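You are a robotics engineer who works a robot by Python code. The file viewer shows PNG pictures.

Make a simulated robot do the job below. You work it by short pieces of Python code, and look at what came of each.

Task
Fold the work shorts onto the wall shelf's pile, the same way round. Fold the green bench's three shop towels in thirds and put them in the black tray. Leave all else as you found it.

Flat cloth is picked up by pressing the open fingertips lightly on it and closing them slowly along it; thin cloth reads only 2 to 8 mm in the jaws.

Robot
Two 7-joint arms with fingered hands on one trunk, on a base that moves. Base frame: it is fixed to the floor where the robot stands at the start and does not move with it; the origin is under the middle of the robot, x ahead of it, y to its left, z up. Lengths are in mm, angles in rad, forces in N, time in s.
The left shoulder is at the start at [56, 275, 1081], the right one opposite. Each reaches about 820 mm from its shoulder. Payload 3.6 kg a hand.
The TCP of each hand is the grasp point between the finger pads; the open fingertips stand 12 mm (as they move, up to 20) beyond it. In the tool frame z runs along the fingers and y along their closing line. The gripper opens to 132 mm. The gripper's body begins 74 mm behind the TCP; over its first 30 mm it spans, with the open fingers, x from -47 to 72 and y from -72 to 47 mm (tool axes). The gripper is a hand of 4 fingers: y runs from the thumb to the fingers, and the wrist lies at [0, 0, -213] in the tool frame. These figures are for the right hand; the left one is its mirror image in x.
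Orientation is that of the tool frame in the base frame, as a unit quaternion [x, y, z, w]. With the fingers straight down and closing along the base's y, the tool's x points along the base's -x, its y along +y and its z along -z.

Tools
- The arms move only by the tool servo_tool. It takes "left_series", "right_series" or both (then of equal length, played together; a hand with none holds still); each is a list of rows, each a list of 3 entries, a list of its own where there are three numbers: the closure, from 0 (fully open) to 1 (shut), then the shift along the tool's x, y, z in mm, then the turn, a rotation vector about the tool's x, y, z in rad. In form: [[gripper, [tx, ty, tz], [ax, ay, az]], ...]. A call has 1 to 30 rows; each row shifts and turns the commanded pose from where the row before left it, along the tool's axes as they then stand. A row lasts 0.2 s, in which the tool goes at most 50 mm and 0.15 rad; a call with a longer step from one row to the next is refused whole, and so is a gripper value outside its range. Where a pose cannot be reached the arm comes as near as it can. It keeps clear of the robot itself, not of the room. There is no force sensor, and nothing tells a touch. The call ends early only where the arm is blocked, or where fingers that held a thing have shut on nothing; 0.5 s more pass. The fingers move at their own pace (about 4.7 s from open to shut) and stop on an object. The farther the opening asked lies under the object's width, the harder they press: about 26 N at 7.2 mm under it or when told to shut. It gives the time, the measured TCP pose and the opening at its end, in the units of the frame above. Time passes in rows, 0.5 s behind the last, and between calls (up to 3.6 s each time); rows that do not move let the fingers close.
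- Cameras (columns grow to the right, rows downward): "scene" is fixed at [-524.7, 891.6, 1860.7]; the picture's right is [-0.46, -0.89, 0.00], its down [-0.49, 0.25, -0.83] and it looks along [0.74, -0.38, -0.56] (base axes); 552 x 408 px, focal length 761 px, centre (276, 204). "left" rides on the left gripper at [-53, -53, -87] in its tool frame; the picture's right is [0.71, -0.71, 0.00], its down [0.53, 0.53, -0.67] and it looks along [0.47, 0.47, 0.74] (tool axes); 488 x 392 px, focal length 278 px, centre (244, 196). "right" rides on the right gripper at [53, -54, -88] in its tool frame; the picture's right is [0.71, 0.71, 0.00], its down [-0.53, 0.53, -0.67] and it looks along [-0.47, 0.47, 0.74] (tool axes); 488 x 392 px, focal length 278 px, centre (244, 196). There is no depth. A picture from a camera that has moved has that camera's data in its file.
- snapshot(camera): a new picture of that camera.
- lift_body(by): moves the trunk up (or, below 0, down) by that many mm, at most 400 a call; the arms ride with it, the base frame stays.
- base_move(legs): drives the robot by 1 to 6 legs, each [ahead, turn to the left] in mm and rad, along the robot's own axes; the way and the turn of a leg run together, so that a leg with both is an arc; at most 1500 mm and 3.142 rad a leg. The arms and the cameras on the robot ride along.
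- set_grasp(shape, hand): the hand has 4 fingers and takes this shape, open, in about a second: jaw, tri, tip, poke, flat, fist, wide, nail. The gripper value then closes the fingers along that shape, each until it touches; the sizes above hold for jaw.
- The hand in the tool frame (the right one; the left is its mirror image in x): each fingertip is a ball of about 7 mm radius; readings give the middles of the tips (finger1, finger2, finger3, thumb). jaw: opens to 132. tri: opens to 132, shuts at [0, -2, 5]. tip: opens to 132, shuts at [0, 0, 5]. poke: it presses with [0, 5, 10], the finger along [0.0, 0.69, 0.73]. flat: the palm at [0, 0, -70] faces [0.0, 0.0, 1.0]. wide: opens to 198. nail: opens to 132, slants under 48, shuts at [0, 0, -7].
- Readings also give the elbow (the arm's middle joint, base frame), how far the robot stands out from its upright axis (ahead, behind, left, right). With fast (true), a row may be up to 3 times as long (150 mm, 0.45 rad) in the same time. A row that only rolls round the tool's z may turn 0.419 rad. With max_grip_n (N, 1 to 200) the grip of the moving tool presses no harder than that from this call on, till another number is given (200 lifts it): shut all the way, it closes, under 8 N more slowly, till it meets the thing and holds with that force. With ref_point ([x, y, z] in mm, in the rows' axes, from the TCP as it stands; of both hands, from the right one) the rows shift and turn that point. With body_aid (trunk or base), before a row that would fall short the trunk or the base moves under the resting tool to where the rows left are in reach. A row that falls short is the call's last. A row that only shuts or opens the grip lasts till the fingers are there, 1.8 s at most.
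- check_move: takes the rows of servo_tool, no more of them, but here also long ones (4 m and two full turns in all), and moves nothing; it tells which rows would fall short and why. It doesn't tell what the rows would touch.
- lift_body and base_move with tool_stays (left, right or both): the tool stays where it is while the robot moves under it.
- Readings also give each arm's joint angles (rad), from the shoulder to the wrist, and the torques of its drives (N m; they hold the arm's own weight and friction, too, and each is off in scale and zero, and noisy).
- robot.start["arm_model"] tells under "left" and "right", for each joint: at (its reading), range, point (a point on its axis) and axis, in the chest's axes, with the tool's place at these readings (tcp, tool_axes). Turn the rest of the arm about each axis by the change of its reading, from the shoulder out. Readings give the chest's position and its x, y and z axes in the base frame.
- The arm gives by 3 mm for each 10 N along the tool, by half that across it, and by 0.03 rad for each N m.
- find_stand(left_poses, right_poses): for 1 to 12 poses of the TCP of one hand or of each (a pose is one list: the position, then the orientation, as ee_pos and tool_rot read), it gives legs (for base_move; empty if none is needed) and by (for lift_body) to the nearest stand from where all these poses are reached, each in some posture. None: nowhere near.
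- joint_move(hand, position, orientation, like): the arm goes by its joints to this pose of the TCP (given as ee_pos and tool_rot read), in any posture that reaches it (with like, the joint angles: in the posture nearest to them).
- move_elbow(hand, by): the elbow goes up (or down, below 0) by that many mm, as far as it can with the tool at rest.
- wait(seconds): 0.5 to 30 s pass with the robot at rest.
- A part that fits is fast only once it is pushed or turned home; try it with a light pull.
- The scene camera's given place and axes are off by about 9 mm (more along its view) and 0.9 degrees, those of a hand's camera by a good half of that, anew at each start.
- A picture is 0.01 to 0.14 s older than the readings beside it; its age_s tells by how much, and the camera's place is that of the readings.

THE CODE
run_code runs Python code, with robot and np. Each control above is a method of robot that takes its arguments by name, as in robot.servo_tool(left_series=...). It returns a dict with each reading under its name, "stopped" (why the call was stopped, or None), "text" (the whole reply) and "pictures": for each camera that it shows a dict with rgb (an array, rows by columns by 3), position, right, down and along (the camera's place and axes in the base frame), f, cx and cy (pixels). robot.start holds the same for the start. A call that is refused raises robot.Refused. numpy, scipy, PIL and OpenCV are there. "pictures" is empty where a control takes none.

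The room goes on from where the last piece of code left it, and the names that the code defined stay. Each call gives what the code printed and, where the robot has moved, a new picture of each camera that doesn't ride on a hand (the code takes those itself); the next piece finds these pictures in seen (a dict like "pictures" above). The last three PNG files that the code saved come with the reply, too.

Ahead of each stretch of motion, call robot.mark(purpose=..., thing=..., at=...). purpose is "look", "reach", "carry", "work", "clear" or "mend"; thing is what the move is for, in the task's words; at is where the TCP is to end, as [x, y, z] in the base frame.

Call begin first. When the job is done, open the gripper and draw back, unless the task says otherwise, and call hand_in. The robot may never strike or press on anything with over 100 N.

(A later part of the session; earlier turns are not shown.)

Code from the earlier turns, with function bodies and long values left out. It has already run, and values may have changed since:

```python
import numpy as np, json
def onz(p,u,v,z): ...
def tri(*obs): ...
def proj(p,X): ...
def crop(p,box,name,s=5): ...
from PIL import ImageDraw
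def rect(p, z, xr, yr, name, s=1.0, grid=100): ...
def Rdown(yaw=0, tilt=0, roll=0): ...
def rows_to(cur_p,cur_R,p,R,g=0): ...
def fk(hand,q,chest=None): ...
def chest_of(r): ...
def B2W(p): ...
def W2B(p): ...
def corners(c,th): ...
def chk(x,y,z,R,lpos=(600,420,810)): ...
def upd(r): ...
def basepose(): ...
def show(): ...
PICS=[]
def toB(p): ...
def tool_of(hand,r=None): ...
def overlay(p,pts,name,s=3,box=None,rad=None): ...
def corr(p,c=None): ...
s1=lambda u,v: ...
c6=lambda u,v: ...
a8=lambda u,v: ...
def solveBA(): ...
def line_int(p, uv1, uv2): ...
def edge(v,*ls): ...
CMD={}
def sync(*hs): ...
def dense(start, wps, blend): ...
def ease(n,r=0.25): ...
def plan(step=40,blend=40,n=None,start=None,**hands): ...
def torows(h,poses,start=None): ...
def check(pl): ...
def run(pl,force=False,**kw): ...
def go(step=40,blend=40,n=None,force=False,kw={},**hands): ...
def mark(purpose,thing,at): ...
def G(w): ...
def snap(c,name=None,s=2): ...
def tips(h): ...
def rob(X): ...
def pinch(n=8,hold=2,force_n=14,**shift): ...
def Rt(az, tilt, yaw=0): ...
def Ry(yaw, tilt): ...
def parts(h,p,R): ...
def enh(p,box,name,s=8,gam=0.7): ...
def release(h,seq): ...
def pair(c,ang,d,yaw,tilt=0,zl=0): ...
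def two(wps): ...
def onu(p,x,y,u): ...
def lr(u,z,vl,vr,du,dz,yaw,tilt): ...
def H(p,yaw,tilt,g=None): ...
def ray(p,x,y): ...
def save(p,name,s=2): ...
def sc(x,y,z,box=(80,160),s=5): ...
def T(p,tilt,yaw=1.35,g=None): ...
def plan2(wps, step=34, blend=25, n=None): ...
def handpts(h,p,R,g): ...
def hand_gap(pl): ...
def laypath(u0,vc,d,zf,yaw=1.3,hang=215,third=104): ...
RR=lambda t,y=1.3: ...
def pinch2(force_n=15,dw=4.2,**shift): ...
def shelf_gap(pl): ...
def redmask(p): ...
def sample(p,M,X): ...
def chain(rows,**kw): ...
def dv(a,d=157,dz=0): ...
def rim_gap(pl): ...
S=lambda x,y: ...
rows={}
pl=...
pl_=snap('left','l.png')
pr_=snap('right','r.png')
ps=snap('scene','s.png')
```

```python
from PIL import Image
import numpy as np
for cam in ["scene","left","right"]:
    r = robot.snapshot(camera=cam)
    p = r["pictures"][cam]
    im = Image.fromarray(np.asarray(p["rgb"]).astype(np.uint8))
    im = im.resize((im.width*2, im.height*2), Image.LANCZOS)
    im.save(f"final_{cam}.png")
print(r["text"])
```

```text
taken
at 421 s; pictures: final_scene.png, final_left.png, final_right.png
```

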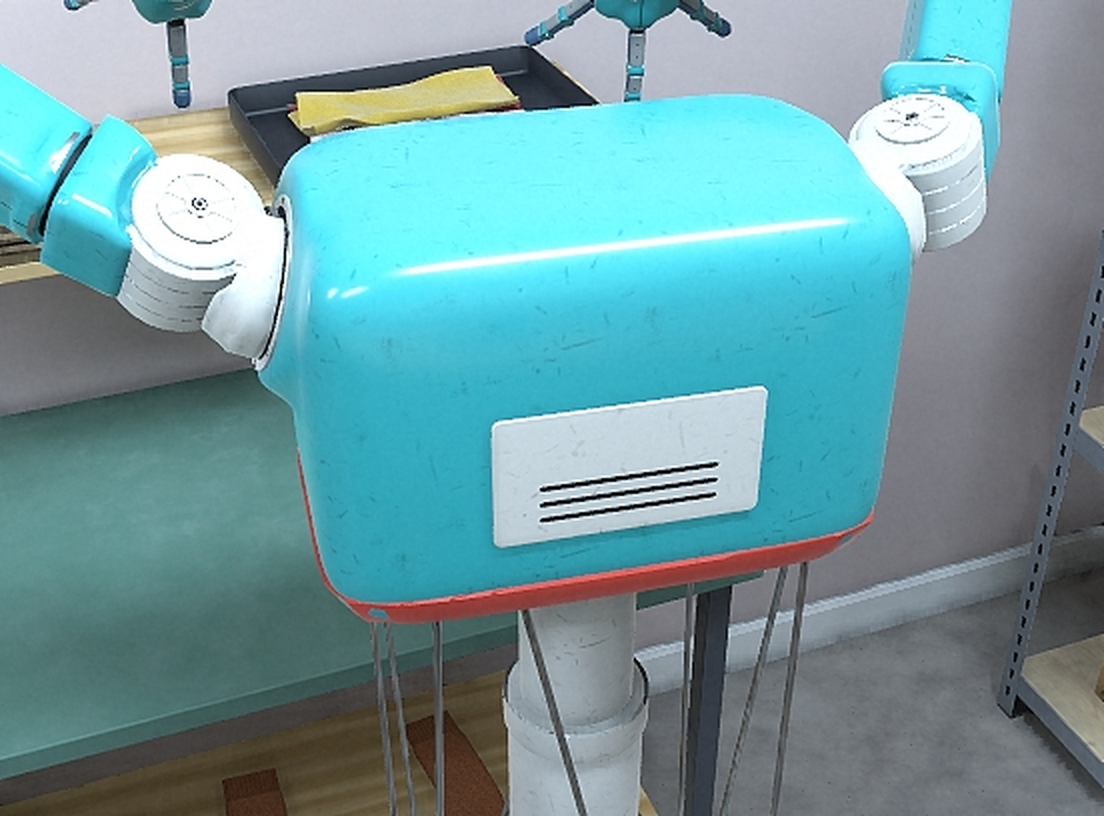

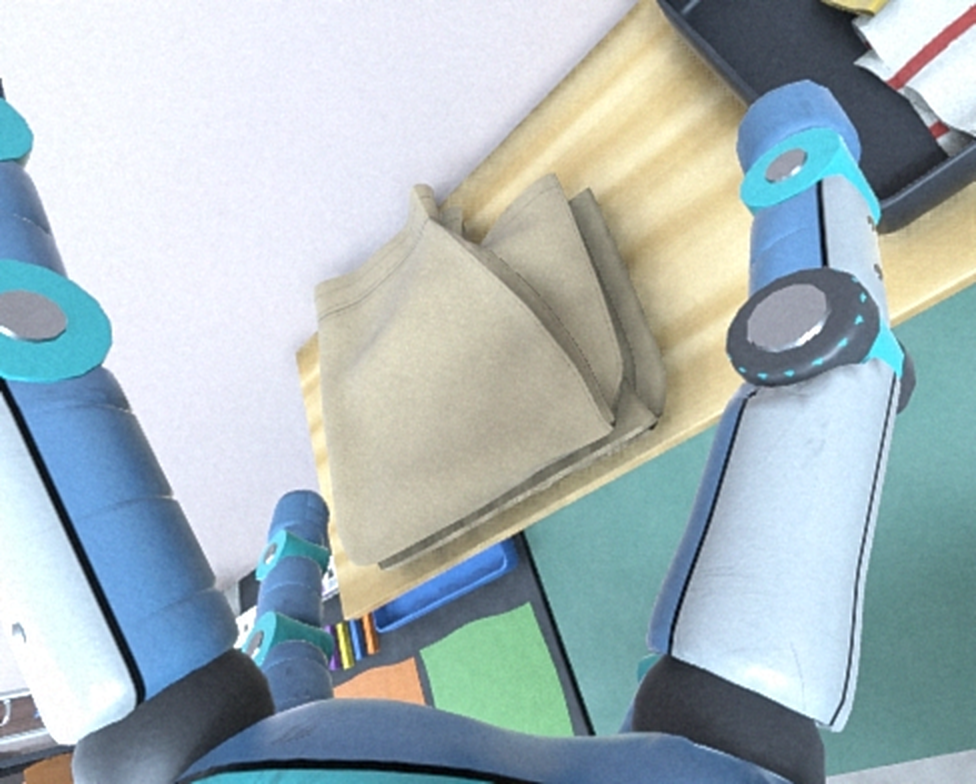

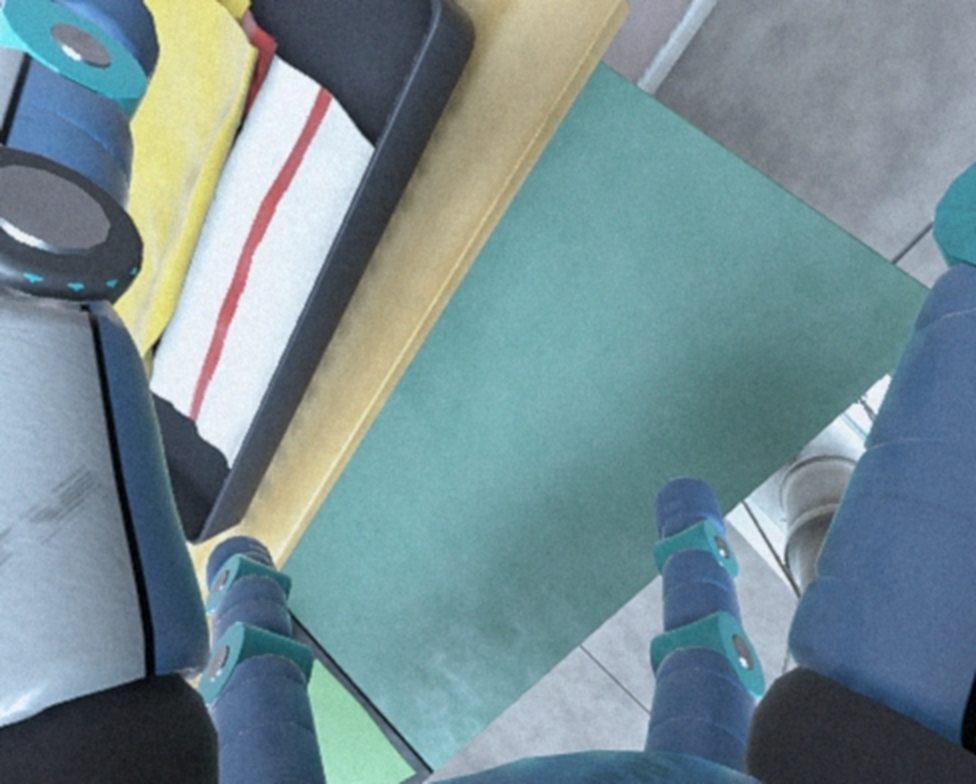

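```python
acc=[]
for i in range(6):
    r = robot.snapshot(camera="left")
    p = r["pictures"]["left"]
    acc.append(np.asarray(p["rgb"]).astype(float))
a = np.mean(acc,0)
im = Image.fromarray(a.astype(np.uint8)).crop((130,70,350,310)).resize((880,960), Image.LANCZOS)
im.save("final_zoom.png")
print({k:(np.round(v,3) if k!='rgb' else None) for k,v in p.items()})
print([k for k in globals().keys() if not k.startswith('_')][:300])
```

```text
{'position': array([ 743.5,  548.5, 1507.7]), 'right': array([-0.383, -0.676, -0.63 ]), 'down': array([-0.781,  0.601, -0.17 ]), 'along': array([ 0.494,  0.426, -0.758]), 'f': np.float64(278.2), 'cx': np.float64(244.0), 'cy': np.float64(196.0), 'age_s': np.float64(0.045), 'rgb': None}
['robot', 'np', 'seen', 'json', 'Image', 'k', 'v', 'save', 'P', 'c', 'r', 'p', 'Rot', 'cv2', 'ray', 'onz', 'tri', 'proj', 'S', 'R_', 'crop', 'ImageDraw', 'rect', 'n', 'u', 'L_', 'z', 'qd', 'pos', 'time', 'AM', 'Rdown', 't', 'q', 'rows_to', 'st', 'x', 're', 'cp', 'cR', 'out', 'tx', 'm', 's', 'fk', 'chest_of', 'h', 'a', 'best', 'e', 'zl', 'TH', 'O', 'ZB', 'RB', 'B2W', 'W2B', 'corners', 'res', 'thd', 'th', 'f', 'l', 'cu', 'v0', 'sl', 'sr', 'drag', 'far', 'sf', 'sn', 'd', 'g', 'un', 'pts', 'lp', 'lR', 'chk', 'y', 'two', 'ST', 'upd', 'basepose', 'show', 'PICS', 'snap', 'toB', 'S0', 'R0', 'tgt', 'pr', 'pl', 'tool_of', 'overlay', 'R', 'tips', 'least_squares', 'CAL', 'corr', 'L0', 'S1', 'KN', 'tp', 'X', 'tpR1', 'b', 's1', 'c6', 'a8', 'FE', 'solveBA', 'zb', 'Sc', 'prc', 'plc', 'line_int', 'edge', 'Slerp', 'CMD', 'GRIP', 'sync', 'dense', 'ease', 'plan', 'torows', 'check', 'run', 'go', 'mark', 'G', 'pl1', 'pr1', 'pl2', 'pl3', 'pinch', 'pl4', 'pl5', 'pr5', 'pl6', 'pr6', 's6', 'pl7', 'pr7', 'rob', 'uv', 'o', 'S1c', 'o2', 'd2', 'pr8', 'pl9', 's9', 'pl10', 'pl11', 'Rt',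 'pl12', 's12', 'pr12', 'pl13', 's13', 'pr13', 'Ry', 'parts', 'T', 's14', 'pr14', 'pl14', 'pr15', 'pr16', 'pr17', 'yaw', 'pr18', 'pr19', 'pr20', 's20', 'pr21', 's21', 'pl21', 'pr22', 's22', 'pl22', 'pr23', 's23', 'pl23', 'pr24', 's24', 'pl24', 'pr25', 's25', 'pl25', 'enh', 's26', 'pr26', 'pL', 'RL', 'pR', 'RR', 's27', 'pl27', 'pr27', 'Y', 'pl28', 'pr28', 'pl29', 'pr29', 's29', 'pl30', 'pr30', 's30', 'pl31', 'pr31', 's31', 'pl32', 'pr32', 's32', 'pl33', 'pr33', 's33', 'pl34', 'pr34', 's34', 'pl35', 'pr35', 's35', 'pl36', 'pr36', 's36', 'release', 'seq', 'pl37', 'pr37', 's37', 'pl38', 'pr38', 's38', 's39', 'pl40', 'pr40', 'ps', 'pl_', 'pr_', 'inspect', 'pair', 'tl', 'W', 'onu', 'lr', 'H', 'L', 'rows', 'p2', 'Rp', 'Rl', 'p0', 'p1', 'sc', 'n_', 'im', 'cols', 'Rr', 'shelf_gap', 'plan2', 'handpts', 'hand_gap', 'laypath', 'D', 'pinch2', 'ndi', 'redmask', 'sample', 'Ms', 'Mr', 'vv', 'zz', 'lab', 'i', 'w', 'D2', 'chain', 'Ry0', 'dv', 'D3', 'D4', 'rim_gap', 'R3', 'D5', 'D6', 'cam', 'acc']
at 421 s; pictures: final_zoom.png
```

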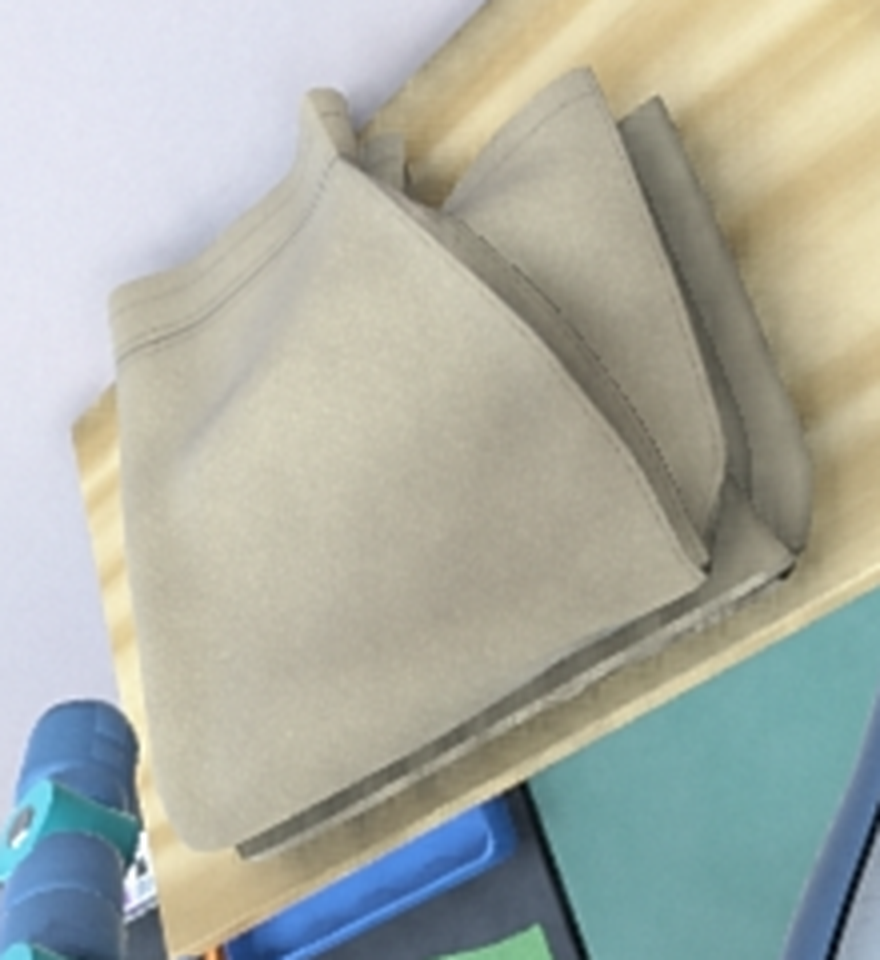

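```python
print(PICS[0].keys())
X=np.array([560,680,1200.])
for i,p in enumerate(PICS):
    q=toB(corr(p))
    d=X-q['position']
    if d@q['along']<50: continue
    uv=proj(q,X)
    if 0<uv[0]<2*q['cx'] and 0<uv[1]<2*q['cy'] and p['cam']!='scene':
        print(i,p['cam'],p.get('t',p.get('clock')),q['position'].round(),uv.round(),round(np.linalg.norm(d)))
show()
```

```text
dict_keys(['position', 'right', 'down', 'along', 'f', 'cx', 'cy', 'age_s', 'rgb', 'id', 'cam', 'W', 'nom'])
70 left None [-117.  801. 1547.] [221. 107.] 770
71 right None [ -70.  475. 1534.] [309.  60.] 742
73 left None [-140.  798. 1474.] [273.  48.] 761
165 right None [-112.   34. 1480.] [ 59. 119.] 973
168 right None [ -34.   43. 1321.] [108. 158.] 879
186 right None [-366.    6. 1056.] [228. 233.] 1154
230 right None [-123.   23. 1494.] [ 64. 119.] 993
233 right None [ -43.   31. 1344.] [112. 159.] 898
t 421.0 base [-2.35797e+02  3.29704e+02 -1.34000e-01] chest [-232.  328. 1345.] travel [-623.0, 53.0]
left [ 238.7  540.9 1420.3] w 131.6 q [2.149, 1.508, -1.553, 2.459, -2.04, 1.415, 0.047] sh [-160.  594. 1376.] elb [ -12.  822. 1532.] wr [  47.  539. 1518.]
right [ 190.1  109.3 1342.1] w 131.9 q [1.716, 0.972, -1.082, 2.135, 1.339, -1.745, -1.52] sh [-231.   49. 1368.] elb [ 1.000e+00 -1.350e+02  1.469e+03] wr [  63.  144. 1512.]
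at 421 s; pictures: none, as the robot has not moved
```

```python
for i,p in enumerate(PICS):
    q=corr(p)
    d=X-q['position']
    if d@q['along']<50: continue
    uv=proj(q,X)
    if 0<uv[0]<2*q['cx'] and 0<uv[1]<2*q['cy']:
        print(i,p['cam'],q['position'].round(),uv.round(),round(np.linalg.norm(d)))
```

```text
0 right [ 104.  450. 1384.] [195. 346.] 543
2 scene [-1121.   703.  1867.] [ 6. 58.] 1809
12 scene [-1121.   703.  1867.] [ 6. 58.] 1809
17 scene [-1121.   703.  1867.] [ 6. 58.] 1809
21 scene [-1121.   703.  1867.] [ 6. 58.] 1809
24 scene [-1121.   703.  1867.] [ 6. 58.] 1809
26 scene [-1121.   703.  1867.] [ 6. 58.] 1809
35 scene [-1121.   703.  1867.] [ 6. 58.] 1809
37 scene [-1121.   703.  1867.] [ 6. 58.] 1809
40 scene [-1121.   703.  1867.] [ 6. 58.] 1809
43 scene [-1121.   703.  1867.] [ 6. 58.] 1809
46 scene [-1121.   703.  1867.] [ 6. 58.] 1809
49 scene [-1121.   703.  1867.] [ 6. 58.] 1809
51 scene [-1121.   703.  1867.] [ 6. 58.] 1809
53 scene [-1121.   703.  1867.] [ 6. 58.] 1809
60 scene [-1121.   703.  1867.] [ 6. 58.] 1809
63 scene [-1121.   703.  1867.] [ 6. 58.] 1809
66 scene [-1121.   703.  1867.] [ 6. 58.] 1809
68 right [ 184.  399. 1607.] [149.  50.] 622
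69 scene [-1121.   703.  1867.] [ 6. 58.] 1809
70 left [ 475.  892. 1547.] [178. 354.] 415
71 right [ 489.  562. 1534.] [386. 323.] 361
72 scene [-1121.   703.  1867.] [ 6. 58.] 1809
73 left [ 452.  891. 1474.] [231. 287.] 362
74 right [ 461.  566. 1459.] [325. 244.] 300
75 scene [-1121.   703.  1867.] [ 6. 58.] 1809
76 left [ 383.  891. 1443.] [278. 204.] 367
77 right [ 387.  570. 1432.] [269. 149.] 309
78 scene [-1121.   703.  1867.] [ 6. 58.] 1809
79 left [ 287.  890. 1341.] [410.  89.] 372
81 scene [-1121.   703.  1867.] [ 6. 58.] 1809
82 left [ 175.  896. 1435.] [390.  38.] 500
84 scene [-1121.   703.  1867.] [ 6. 58.] 1809
86 right [  90.  231. 1421.] [ 14. 138.] 686
87 scene [-1121.   703.  1867.] [ 6. 58.] 1809
88 scene [-1121.   703.  1867.] [ 6. 58.] 1809
91 scene [-1121.   703.  1867.] [ 6. 58.] 1809
96 scene [-1121.   703.  1867.] [ 6. 58.] 1809
98 scene [-1121.   703.  1867.] [ 6. 58.] 1809
104 scene [-1121.   703.  1867.] [ 6. 58.] 1809
107 scene [-1121.   703.  1867.] [ 6. 58.] 1809
112 scene [-1121.   703.  1867.] [ 6. 58.] 1809
115 scene [-1121.   703.  1867.] [ 6. 58.] 1809
118 scene [-1121.   703.  1867.] [ 6. 58.] 1809
121 scene [-1121.   703.  1867.] [ 6. 58.] 1809
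125 scene [-1121.   703.  1867.] [ 6. 58.] 1809
128 scene [-1121.   703.  1867.] [ 6. 58.] 1809
133 scene [-1121.   703.  1867.] [ 6. 58.] 1809
136 scene [-1121.   703.  1867.] [ 6. 58.] 1809
139 scene [-1121.   703.  1867.] [ 6. 58.] 1809
142 scene [-1121.   703.  1867.] [ 6. 58.] 1809
145 scene [-1121.   703.  1867.] [ 6. 58.] 1809
148 scene [-1121.   703.  1867.] [ 6. 58.] 1809
151 scene [-1121.   703.  1867.] [ 6. 58.] 1809
154 scene [-1121.   703.  1867.] [ 6. 58.] 1809
158 scene [-1121.   703.  1867.] [ 6. 58.] 1809
161 scene [-1121.   703.  1867.] [ 6. 58.] 1809
165 right [ 402.  129. 1480.] [157. 289.] 638
166 scene [-1121.   703.  1867.] [ 6. 58.] 1809
169 scene [-1121.   703.  1867.] [ 6. 58.] 1809
172 scene [-1121.   703.  1867.] [ 6. 58.] 1809
177 scene [-1121.   703.  1867.] [ 6. 58.] 1809
182 scene [-1121.   703.  1867.] [ 6. 58.] 1809
186 right [ 147.  126. 1056.] [308. 327.] 706
187 scene [-1121.   703.  1867.] [ 6. 58.] 1809
190 scene [-1121.   703.  1867.] [ 6. 58.] 1809
197 scene [-1121.   703.  1867.] [ 6. 58.] 1809
199 right [ 330.  116. 1493.] [ 92. 245.] 676
200 scene [-1121.   703.  1867.] [ 6. 58.] 1809
202 right [ 397.  115. 1340.] [ 67. 321.] 605
203 scene [-1121.   703.  1867.] [ 6. 58.] 1809
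206 scene [-1121.   703.  1867.] [ 6. 58.] 1809
211 scene [-1121.   703.  1867.] [ 6. 58.] 1809
217 scene [-1121.   703.  1867.] [ 6. 58.] 1809
220 scene [-1121.   703.  1867.] [ 6. 58.] 1809
223 scene [-1121.   703.  1867.] [ 6. 58.] 1809
228 scene [-1121.   703.  1867.] [ 6. 58.] 1809
230 right [ 390.  118. 1494.] [158. 285.] 657
231 scene [-1121.   703.  1867.] [ 6. 58.] 1809
233 right [ 470.  118. 1344.] [129. 385.] 587
234 scene [-1121.   703.  1867.] [ 6. 58.] 1809
237 scene [-1121.   703.  1867.] [ 6. 58.] 1809
239 right [ 378.  132. 1366.] [  8. 360.] 601
240 scene [-1121.   703.  1867.] [ 6. 58.] 1809
241 left [ 183.  482. 1510.] [210. 107.] 527
243 scene [-1121.   703.  1867.] [ 6. 58.] 1809
at 421 s; pictures: none, as the robot has not moved
```

```python
def tile(ids,X,half=90,s=3,name='t.png',cols=3):
    ims=[]
    for i in ids:
        q=corr(PICS[i]); uv=proj(q,X).round().astype(int)
        box=(uv[0]-half,uv[1]-half,uv[0]+half,uv[1]+half)
        im=Image.fromarray(q['rgb']).crop(box).resize((2*half*s,2*half*s),Image.BICUBIC)
        ImageDraw.Draw(im).text((4,4),f"{i} box {box[0]},{box[1]} s{s}",fill=(255,0,0))
        ims.append(im)
    W_=2*half*s; rows_=(len(ims)+cols-1)//cols
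    out=Image.new('RGB',(W_*cols,W_*rows_))
    for k,im in enumerate(ims): out.paste(im,((k%cols)*W_,(k//cols)*W_))
    out.save(name)
tile([68,71,74,77,79,82],np.array([480,720,1190.]),half=130,s=2,name='t1.png')
tile([165,199,202,230,233,241],np.array([520,700,1190.]),half=60,s=4,name='t2.png')
tile([0,2,243],np.array([480,700,1190.]),half=90,s=3,name='t3.png')
```

```text
at 421 s; pictures: t1.png, t2.png, t3.png
```

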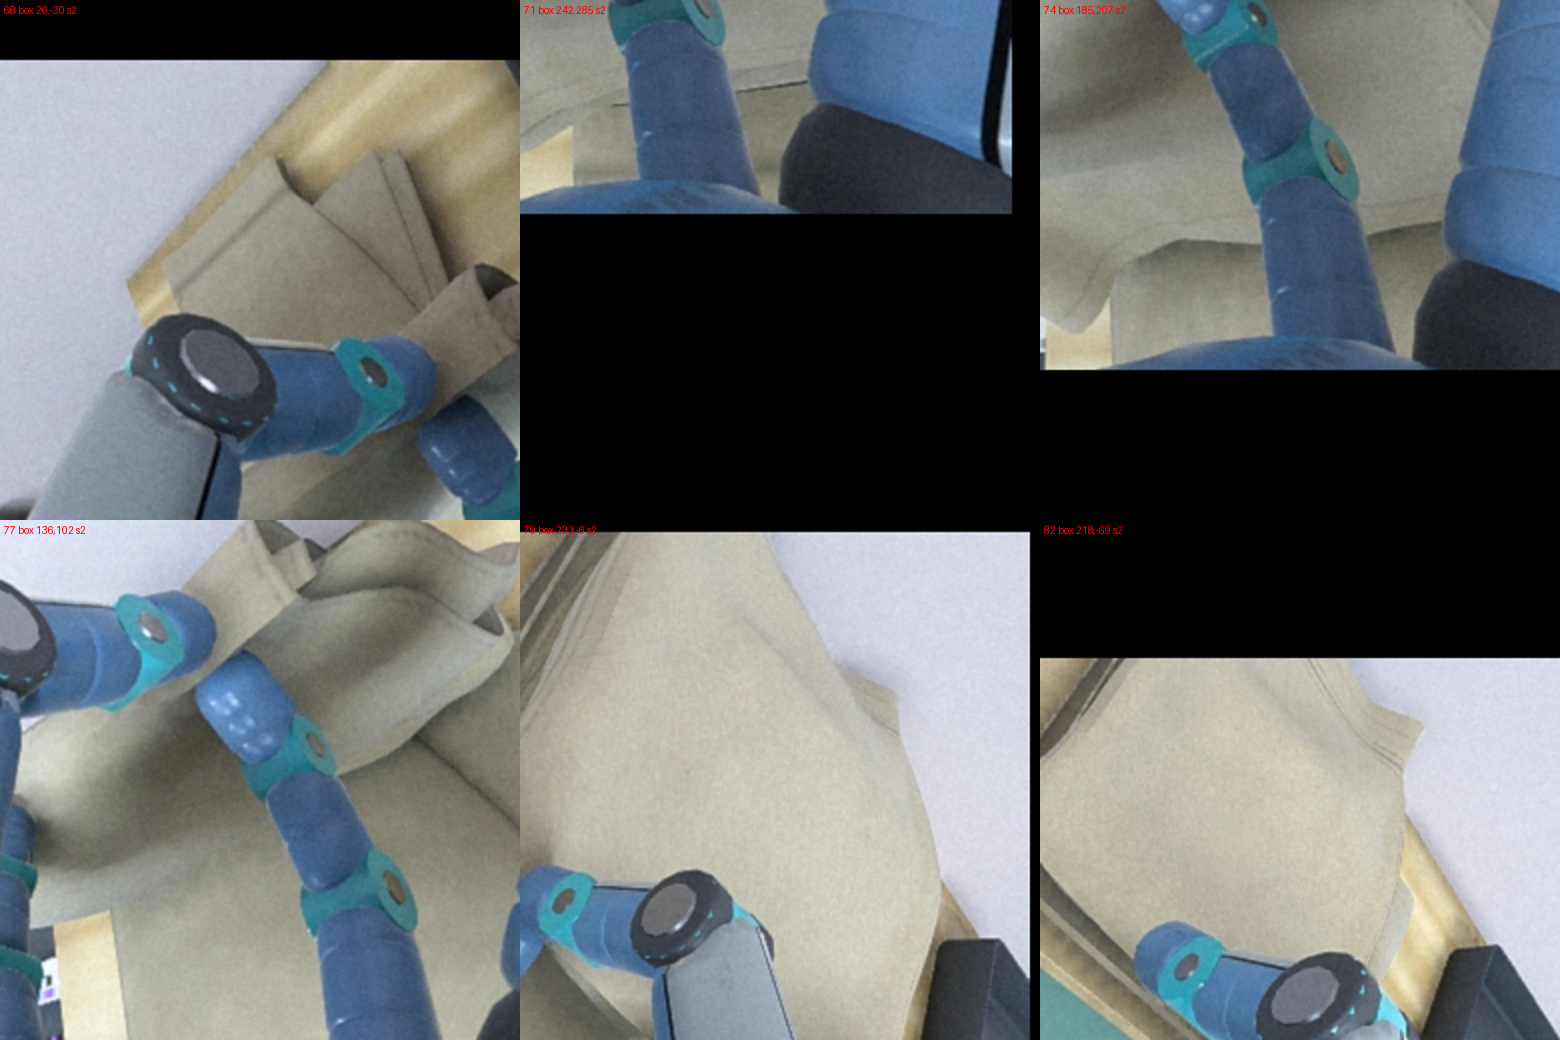

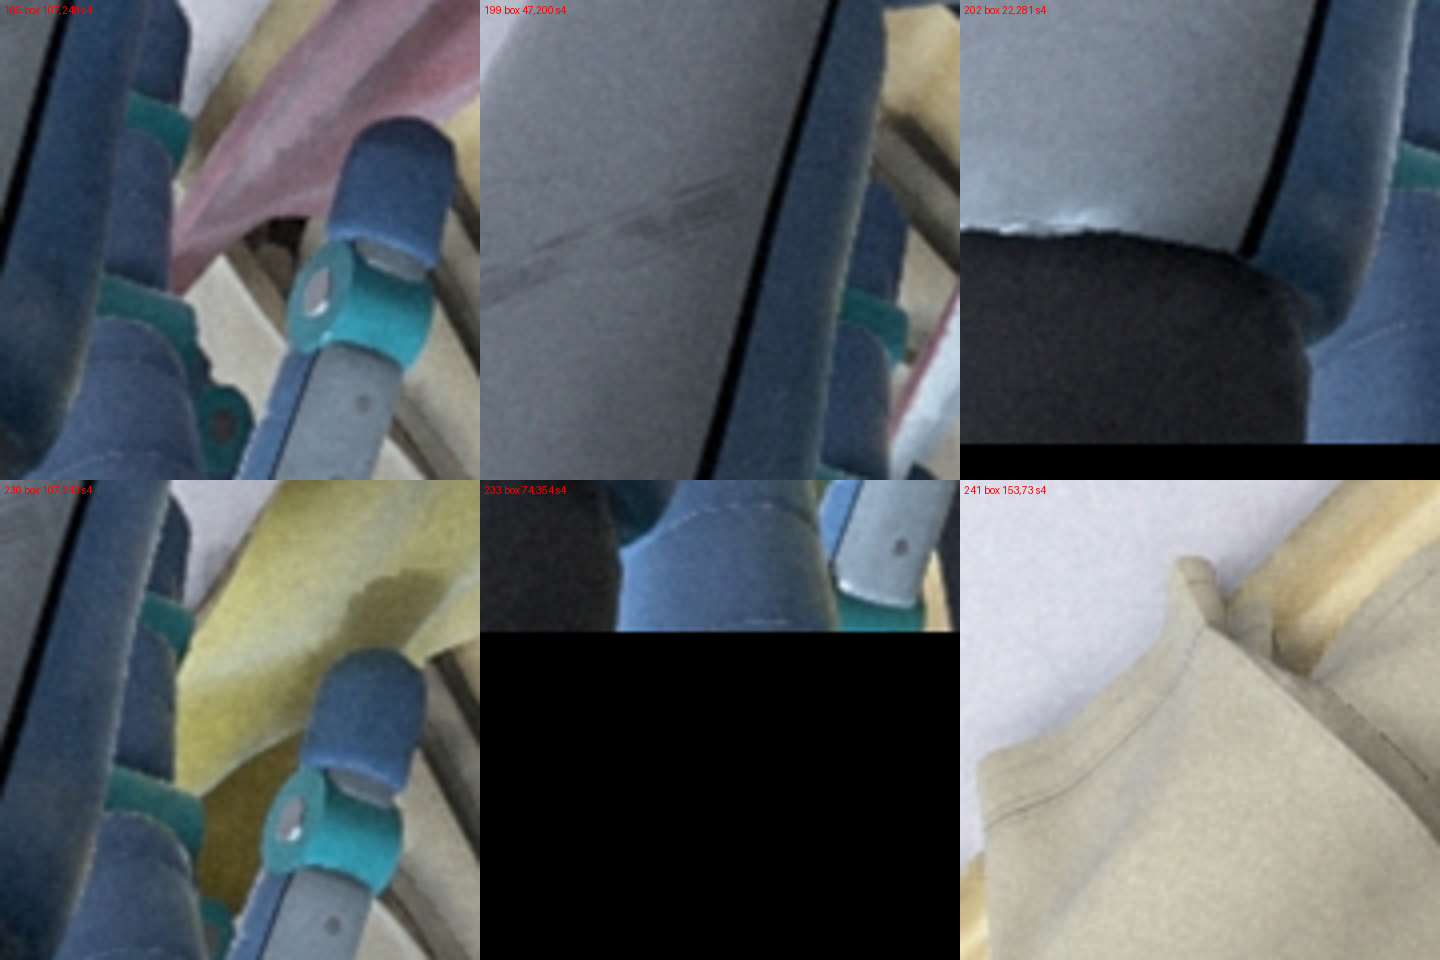

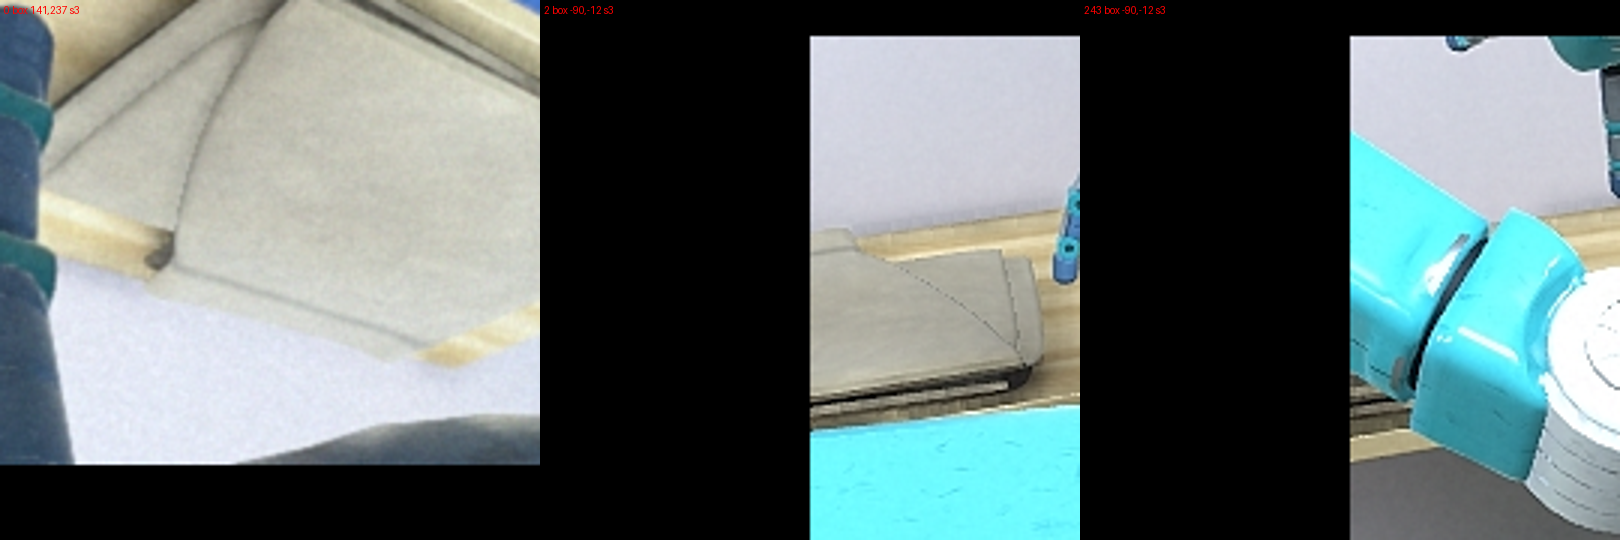

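```python
a=corr(PICS[82]); b=corr(PICS[241])
# corner tip
print(tri((a,218+(1423-1040)/2,-69+(723-520)/2),(b,153+(1190-960)/4,73+(557-480)/4)))
# seam of waistband at ridge
print(tri((a,218+(1402-1040)/2,-69+(768-520)/2),(b,153+(1207-960)/4,73+(625-480)/4)))
ids=[i for i,p in enumerate(PICS) if p['cam']=='scene' and i>=81]
ims=[]
for i in [2]+ids[:23]:
    im=Image.fromarray(PICS[i]['rgb']).crop((0,20,130,140)).resize((260,240),Image.BICUBIC)
    ImageDraw.Draw(im).text((4,4),str(i),fill=(255,0,0)); ims.append(im)
out=Image.new('RGB',(260*6,240*4))
for k,im in enumerate(ims): out.paste(im,((k%6)*260,(k//6)*240))
out.save('t1.png')
Image.fromarray(PICS[82]['rgb']).resize((976,784),Image.BICUBIC).save('t2.png')
```

```text
(array([ 579.1,  663.5, 1210.8]), [3.5, 3.5])
(array([ 534.4,  665. , 1212.9]), [1.4, 1.4])
at 421 s; pictures: t1.png, t2.png
```

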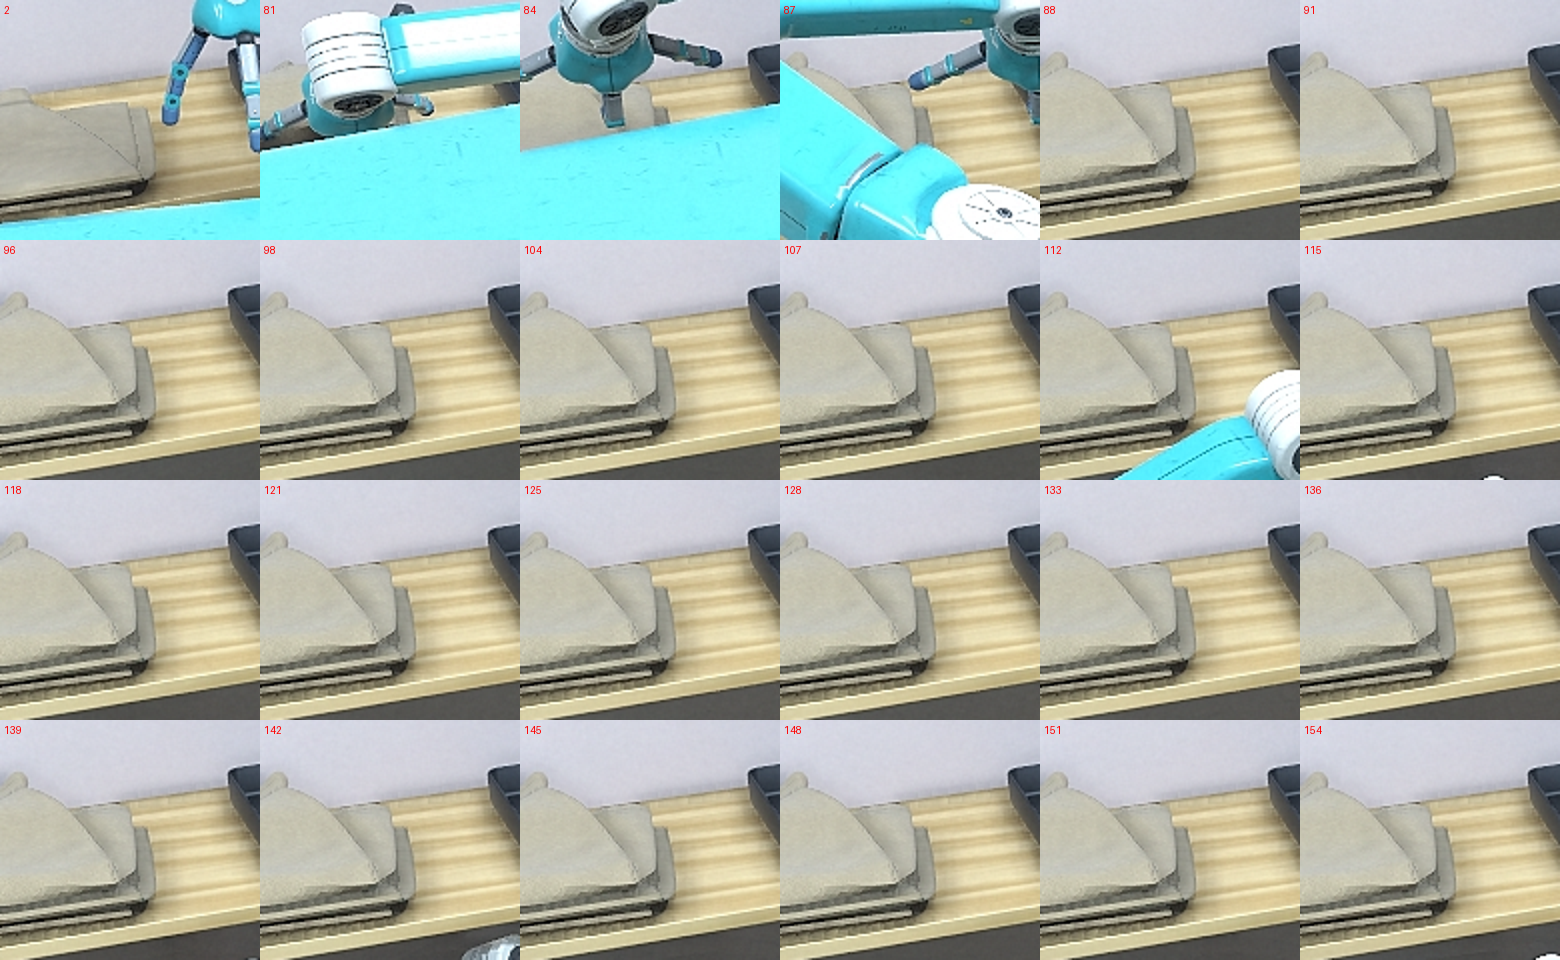

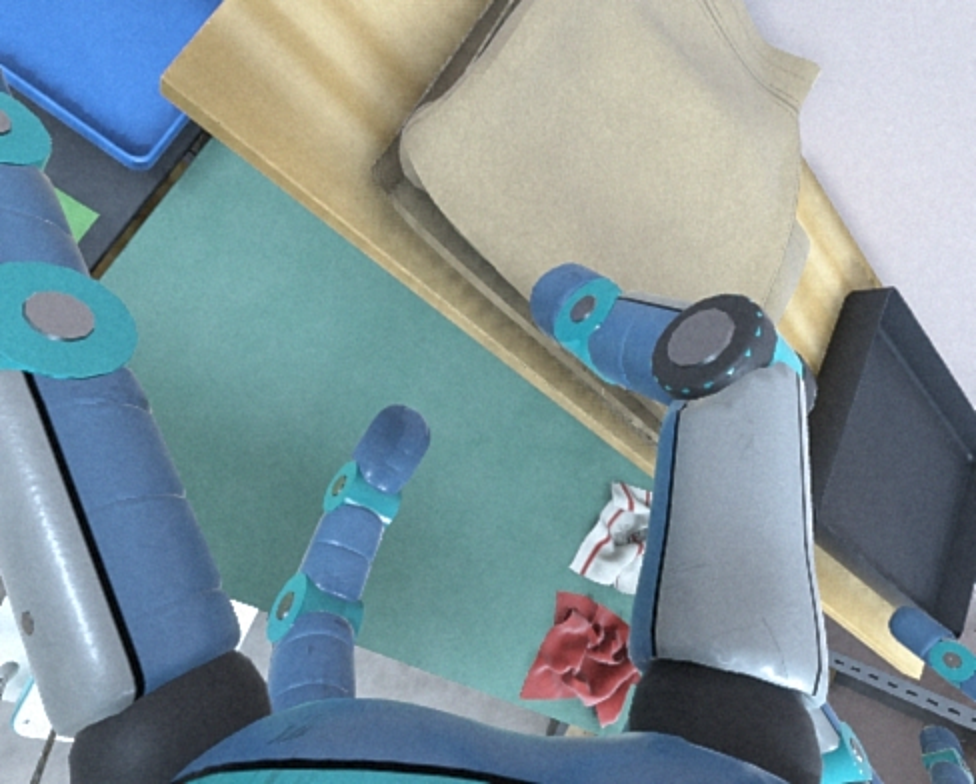

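Request:
hand_in()

```text
Handed in.
```

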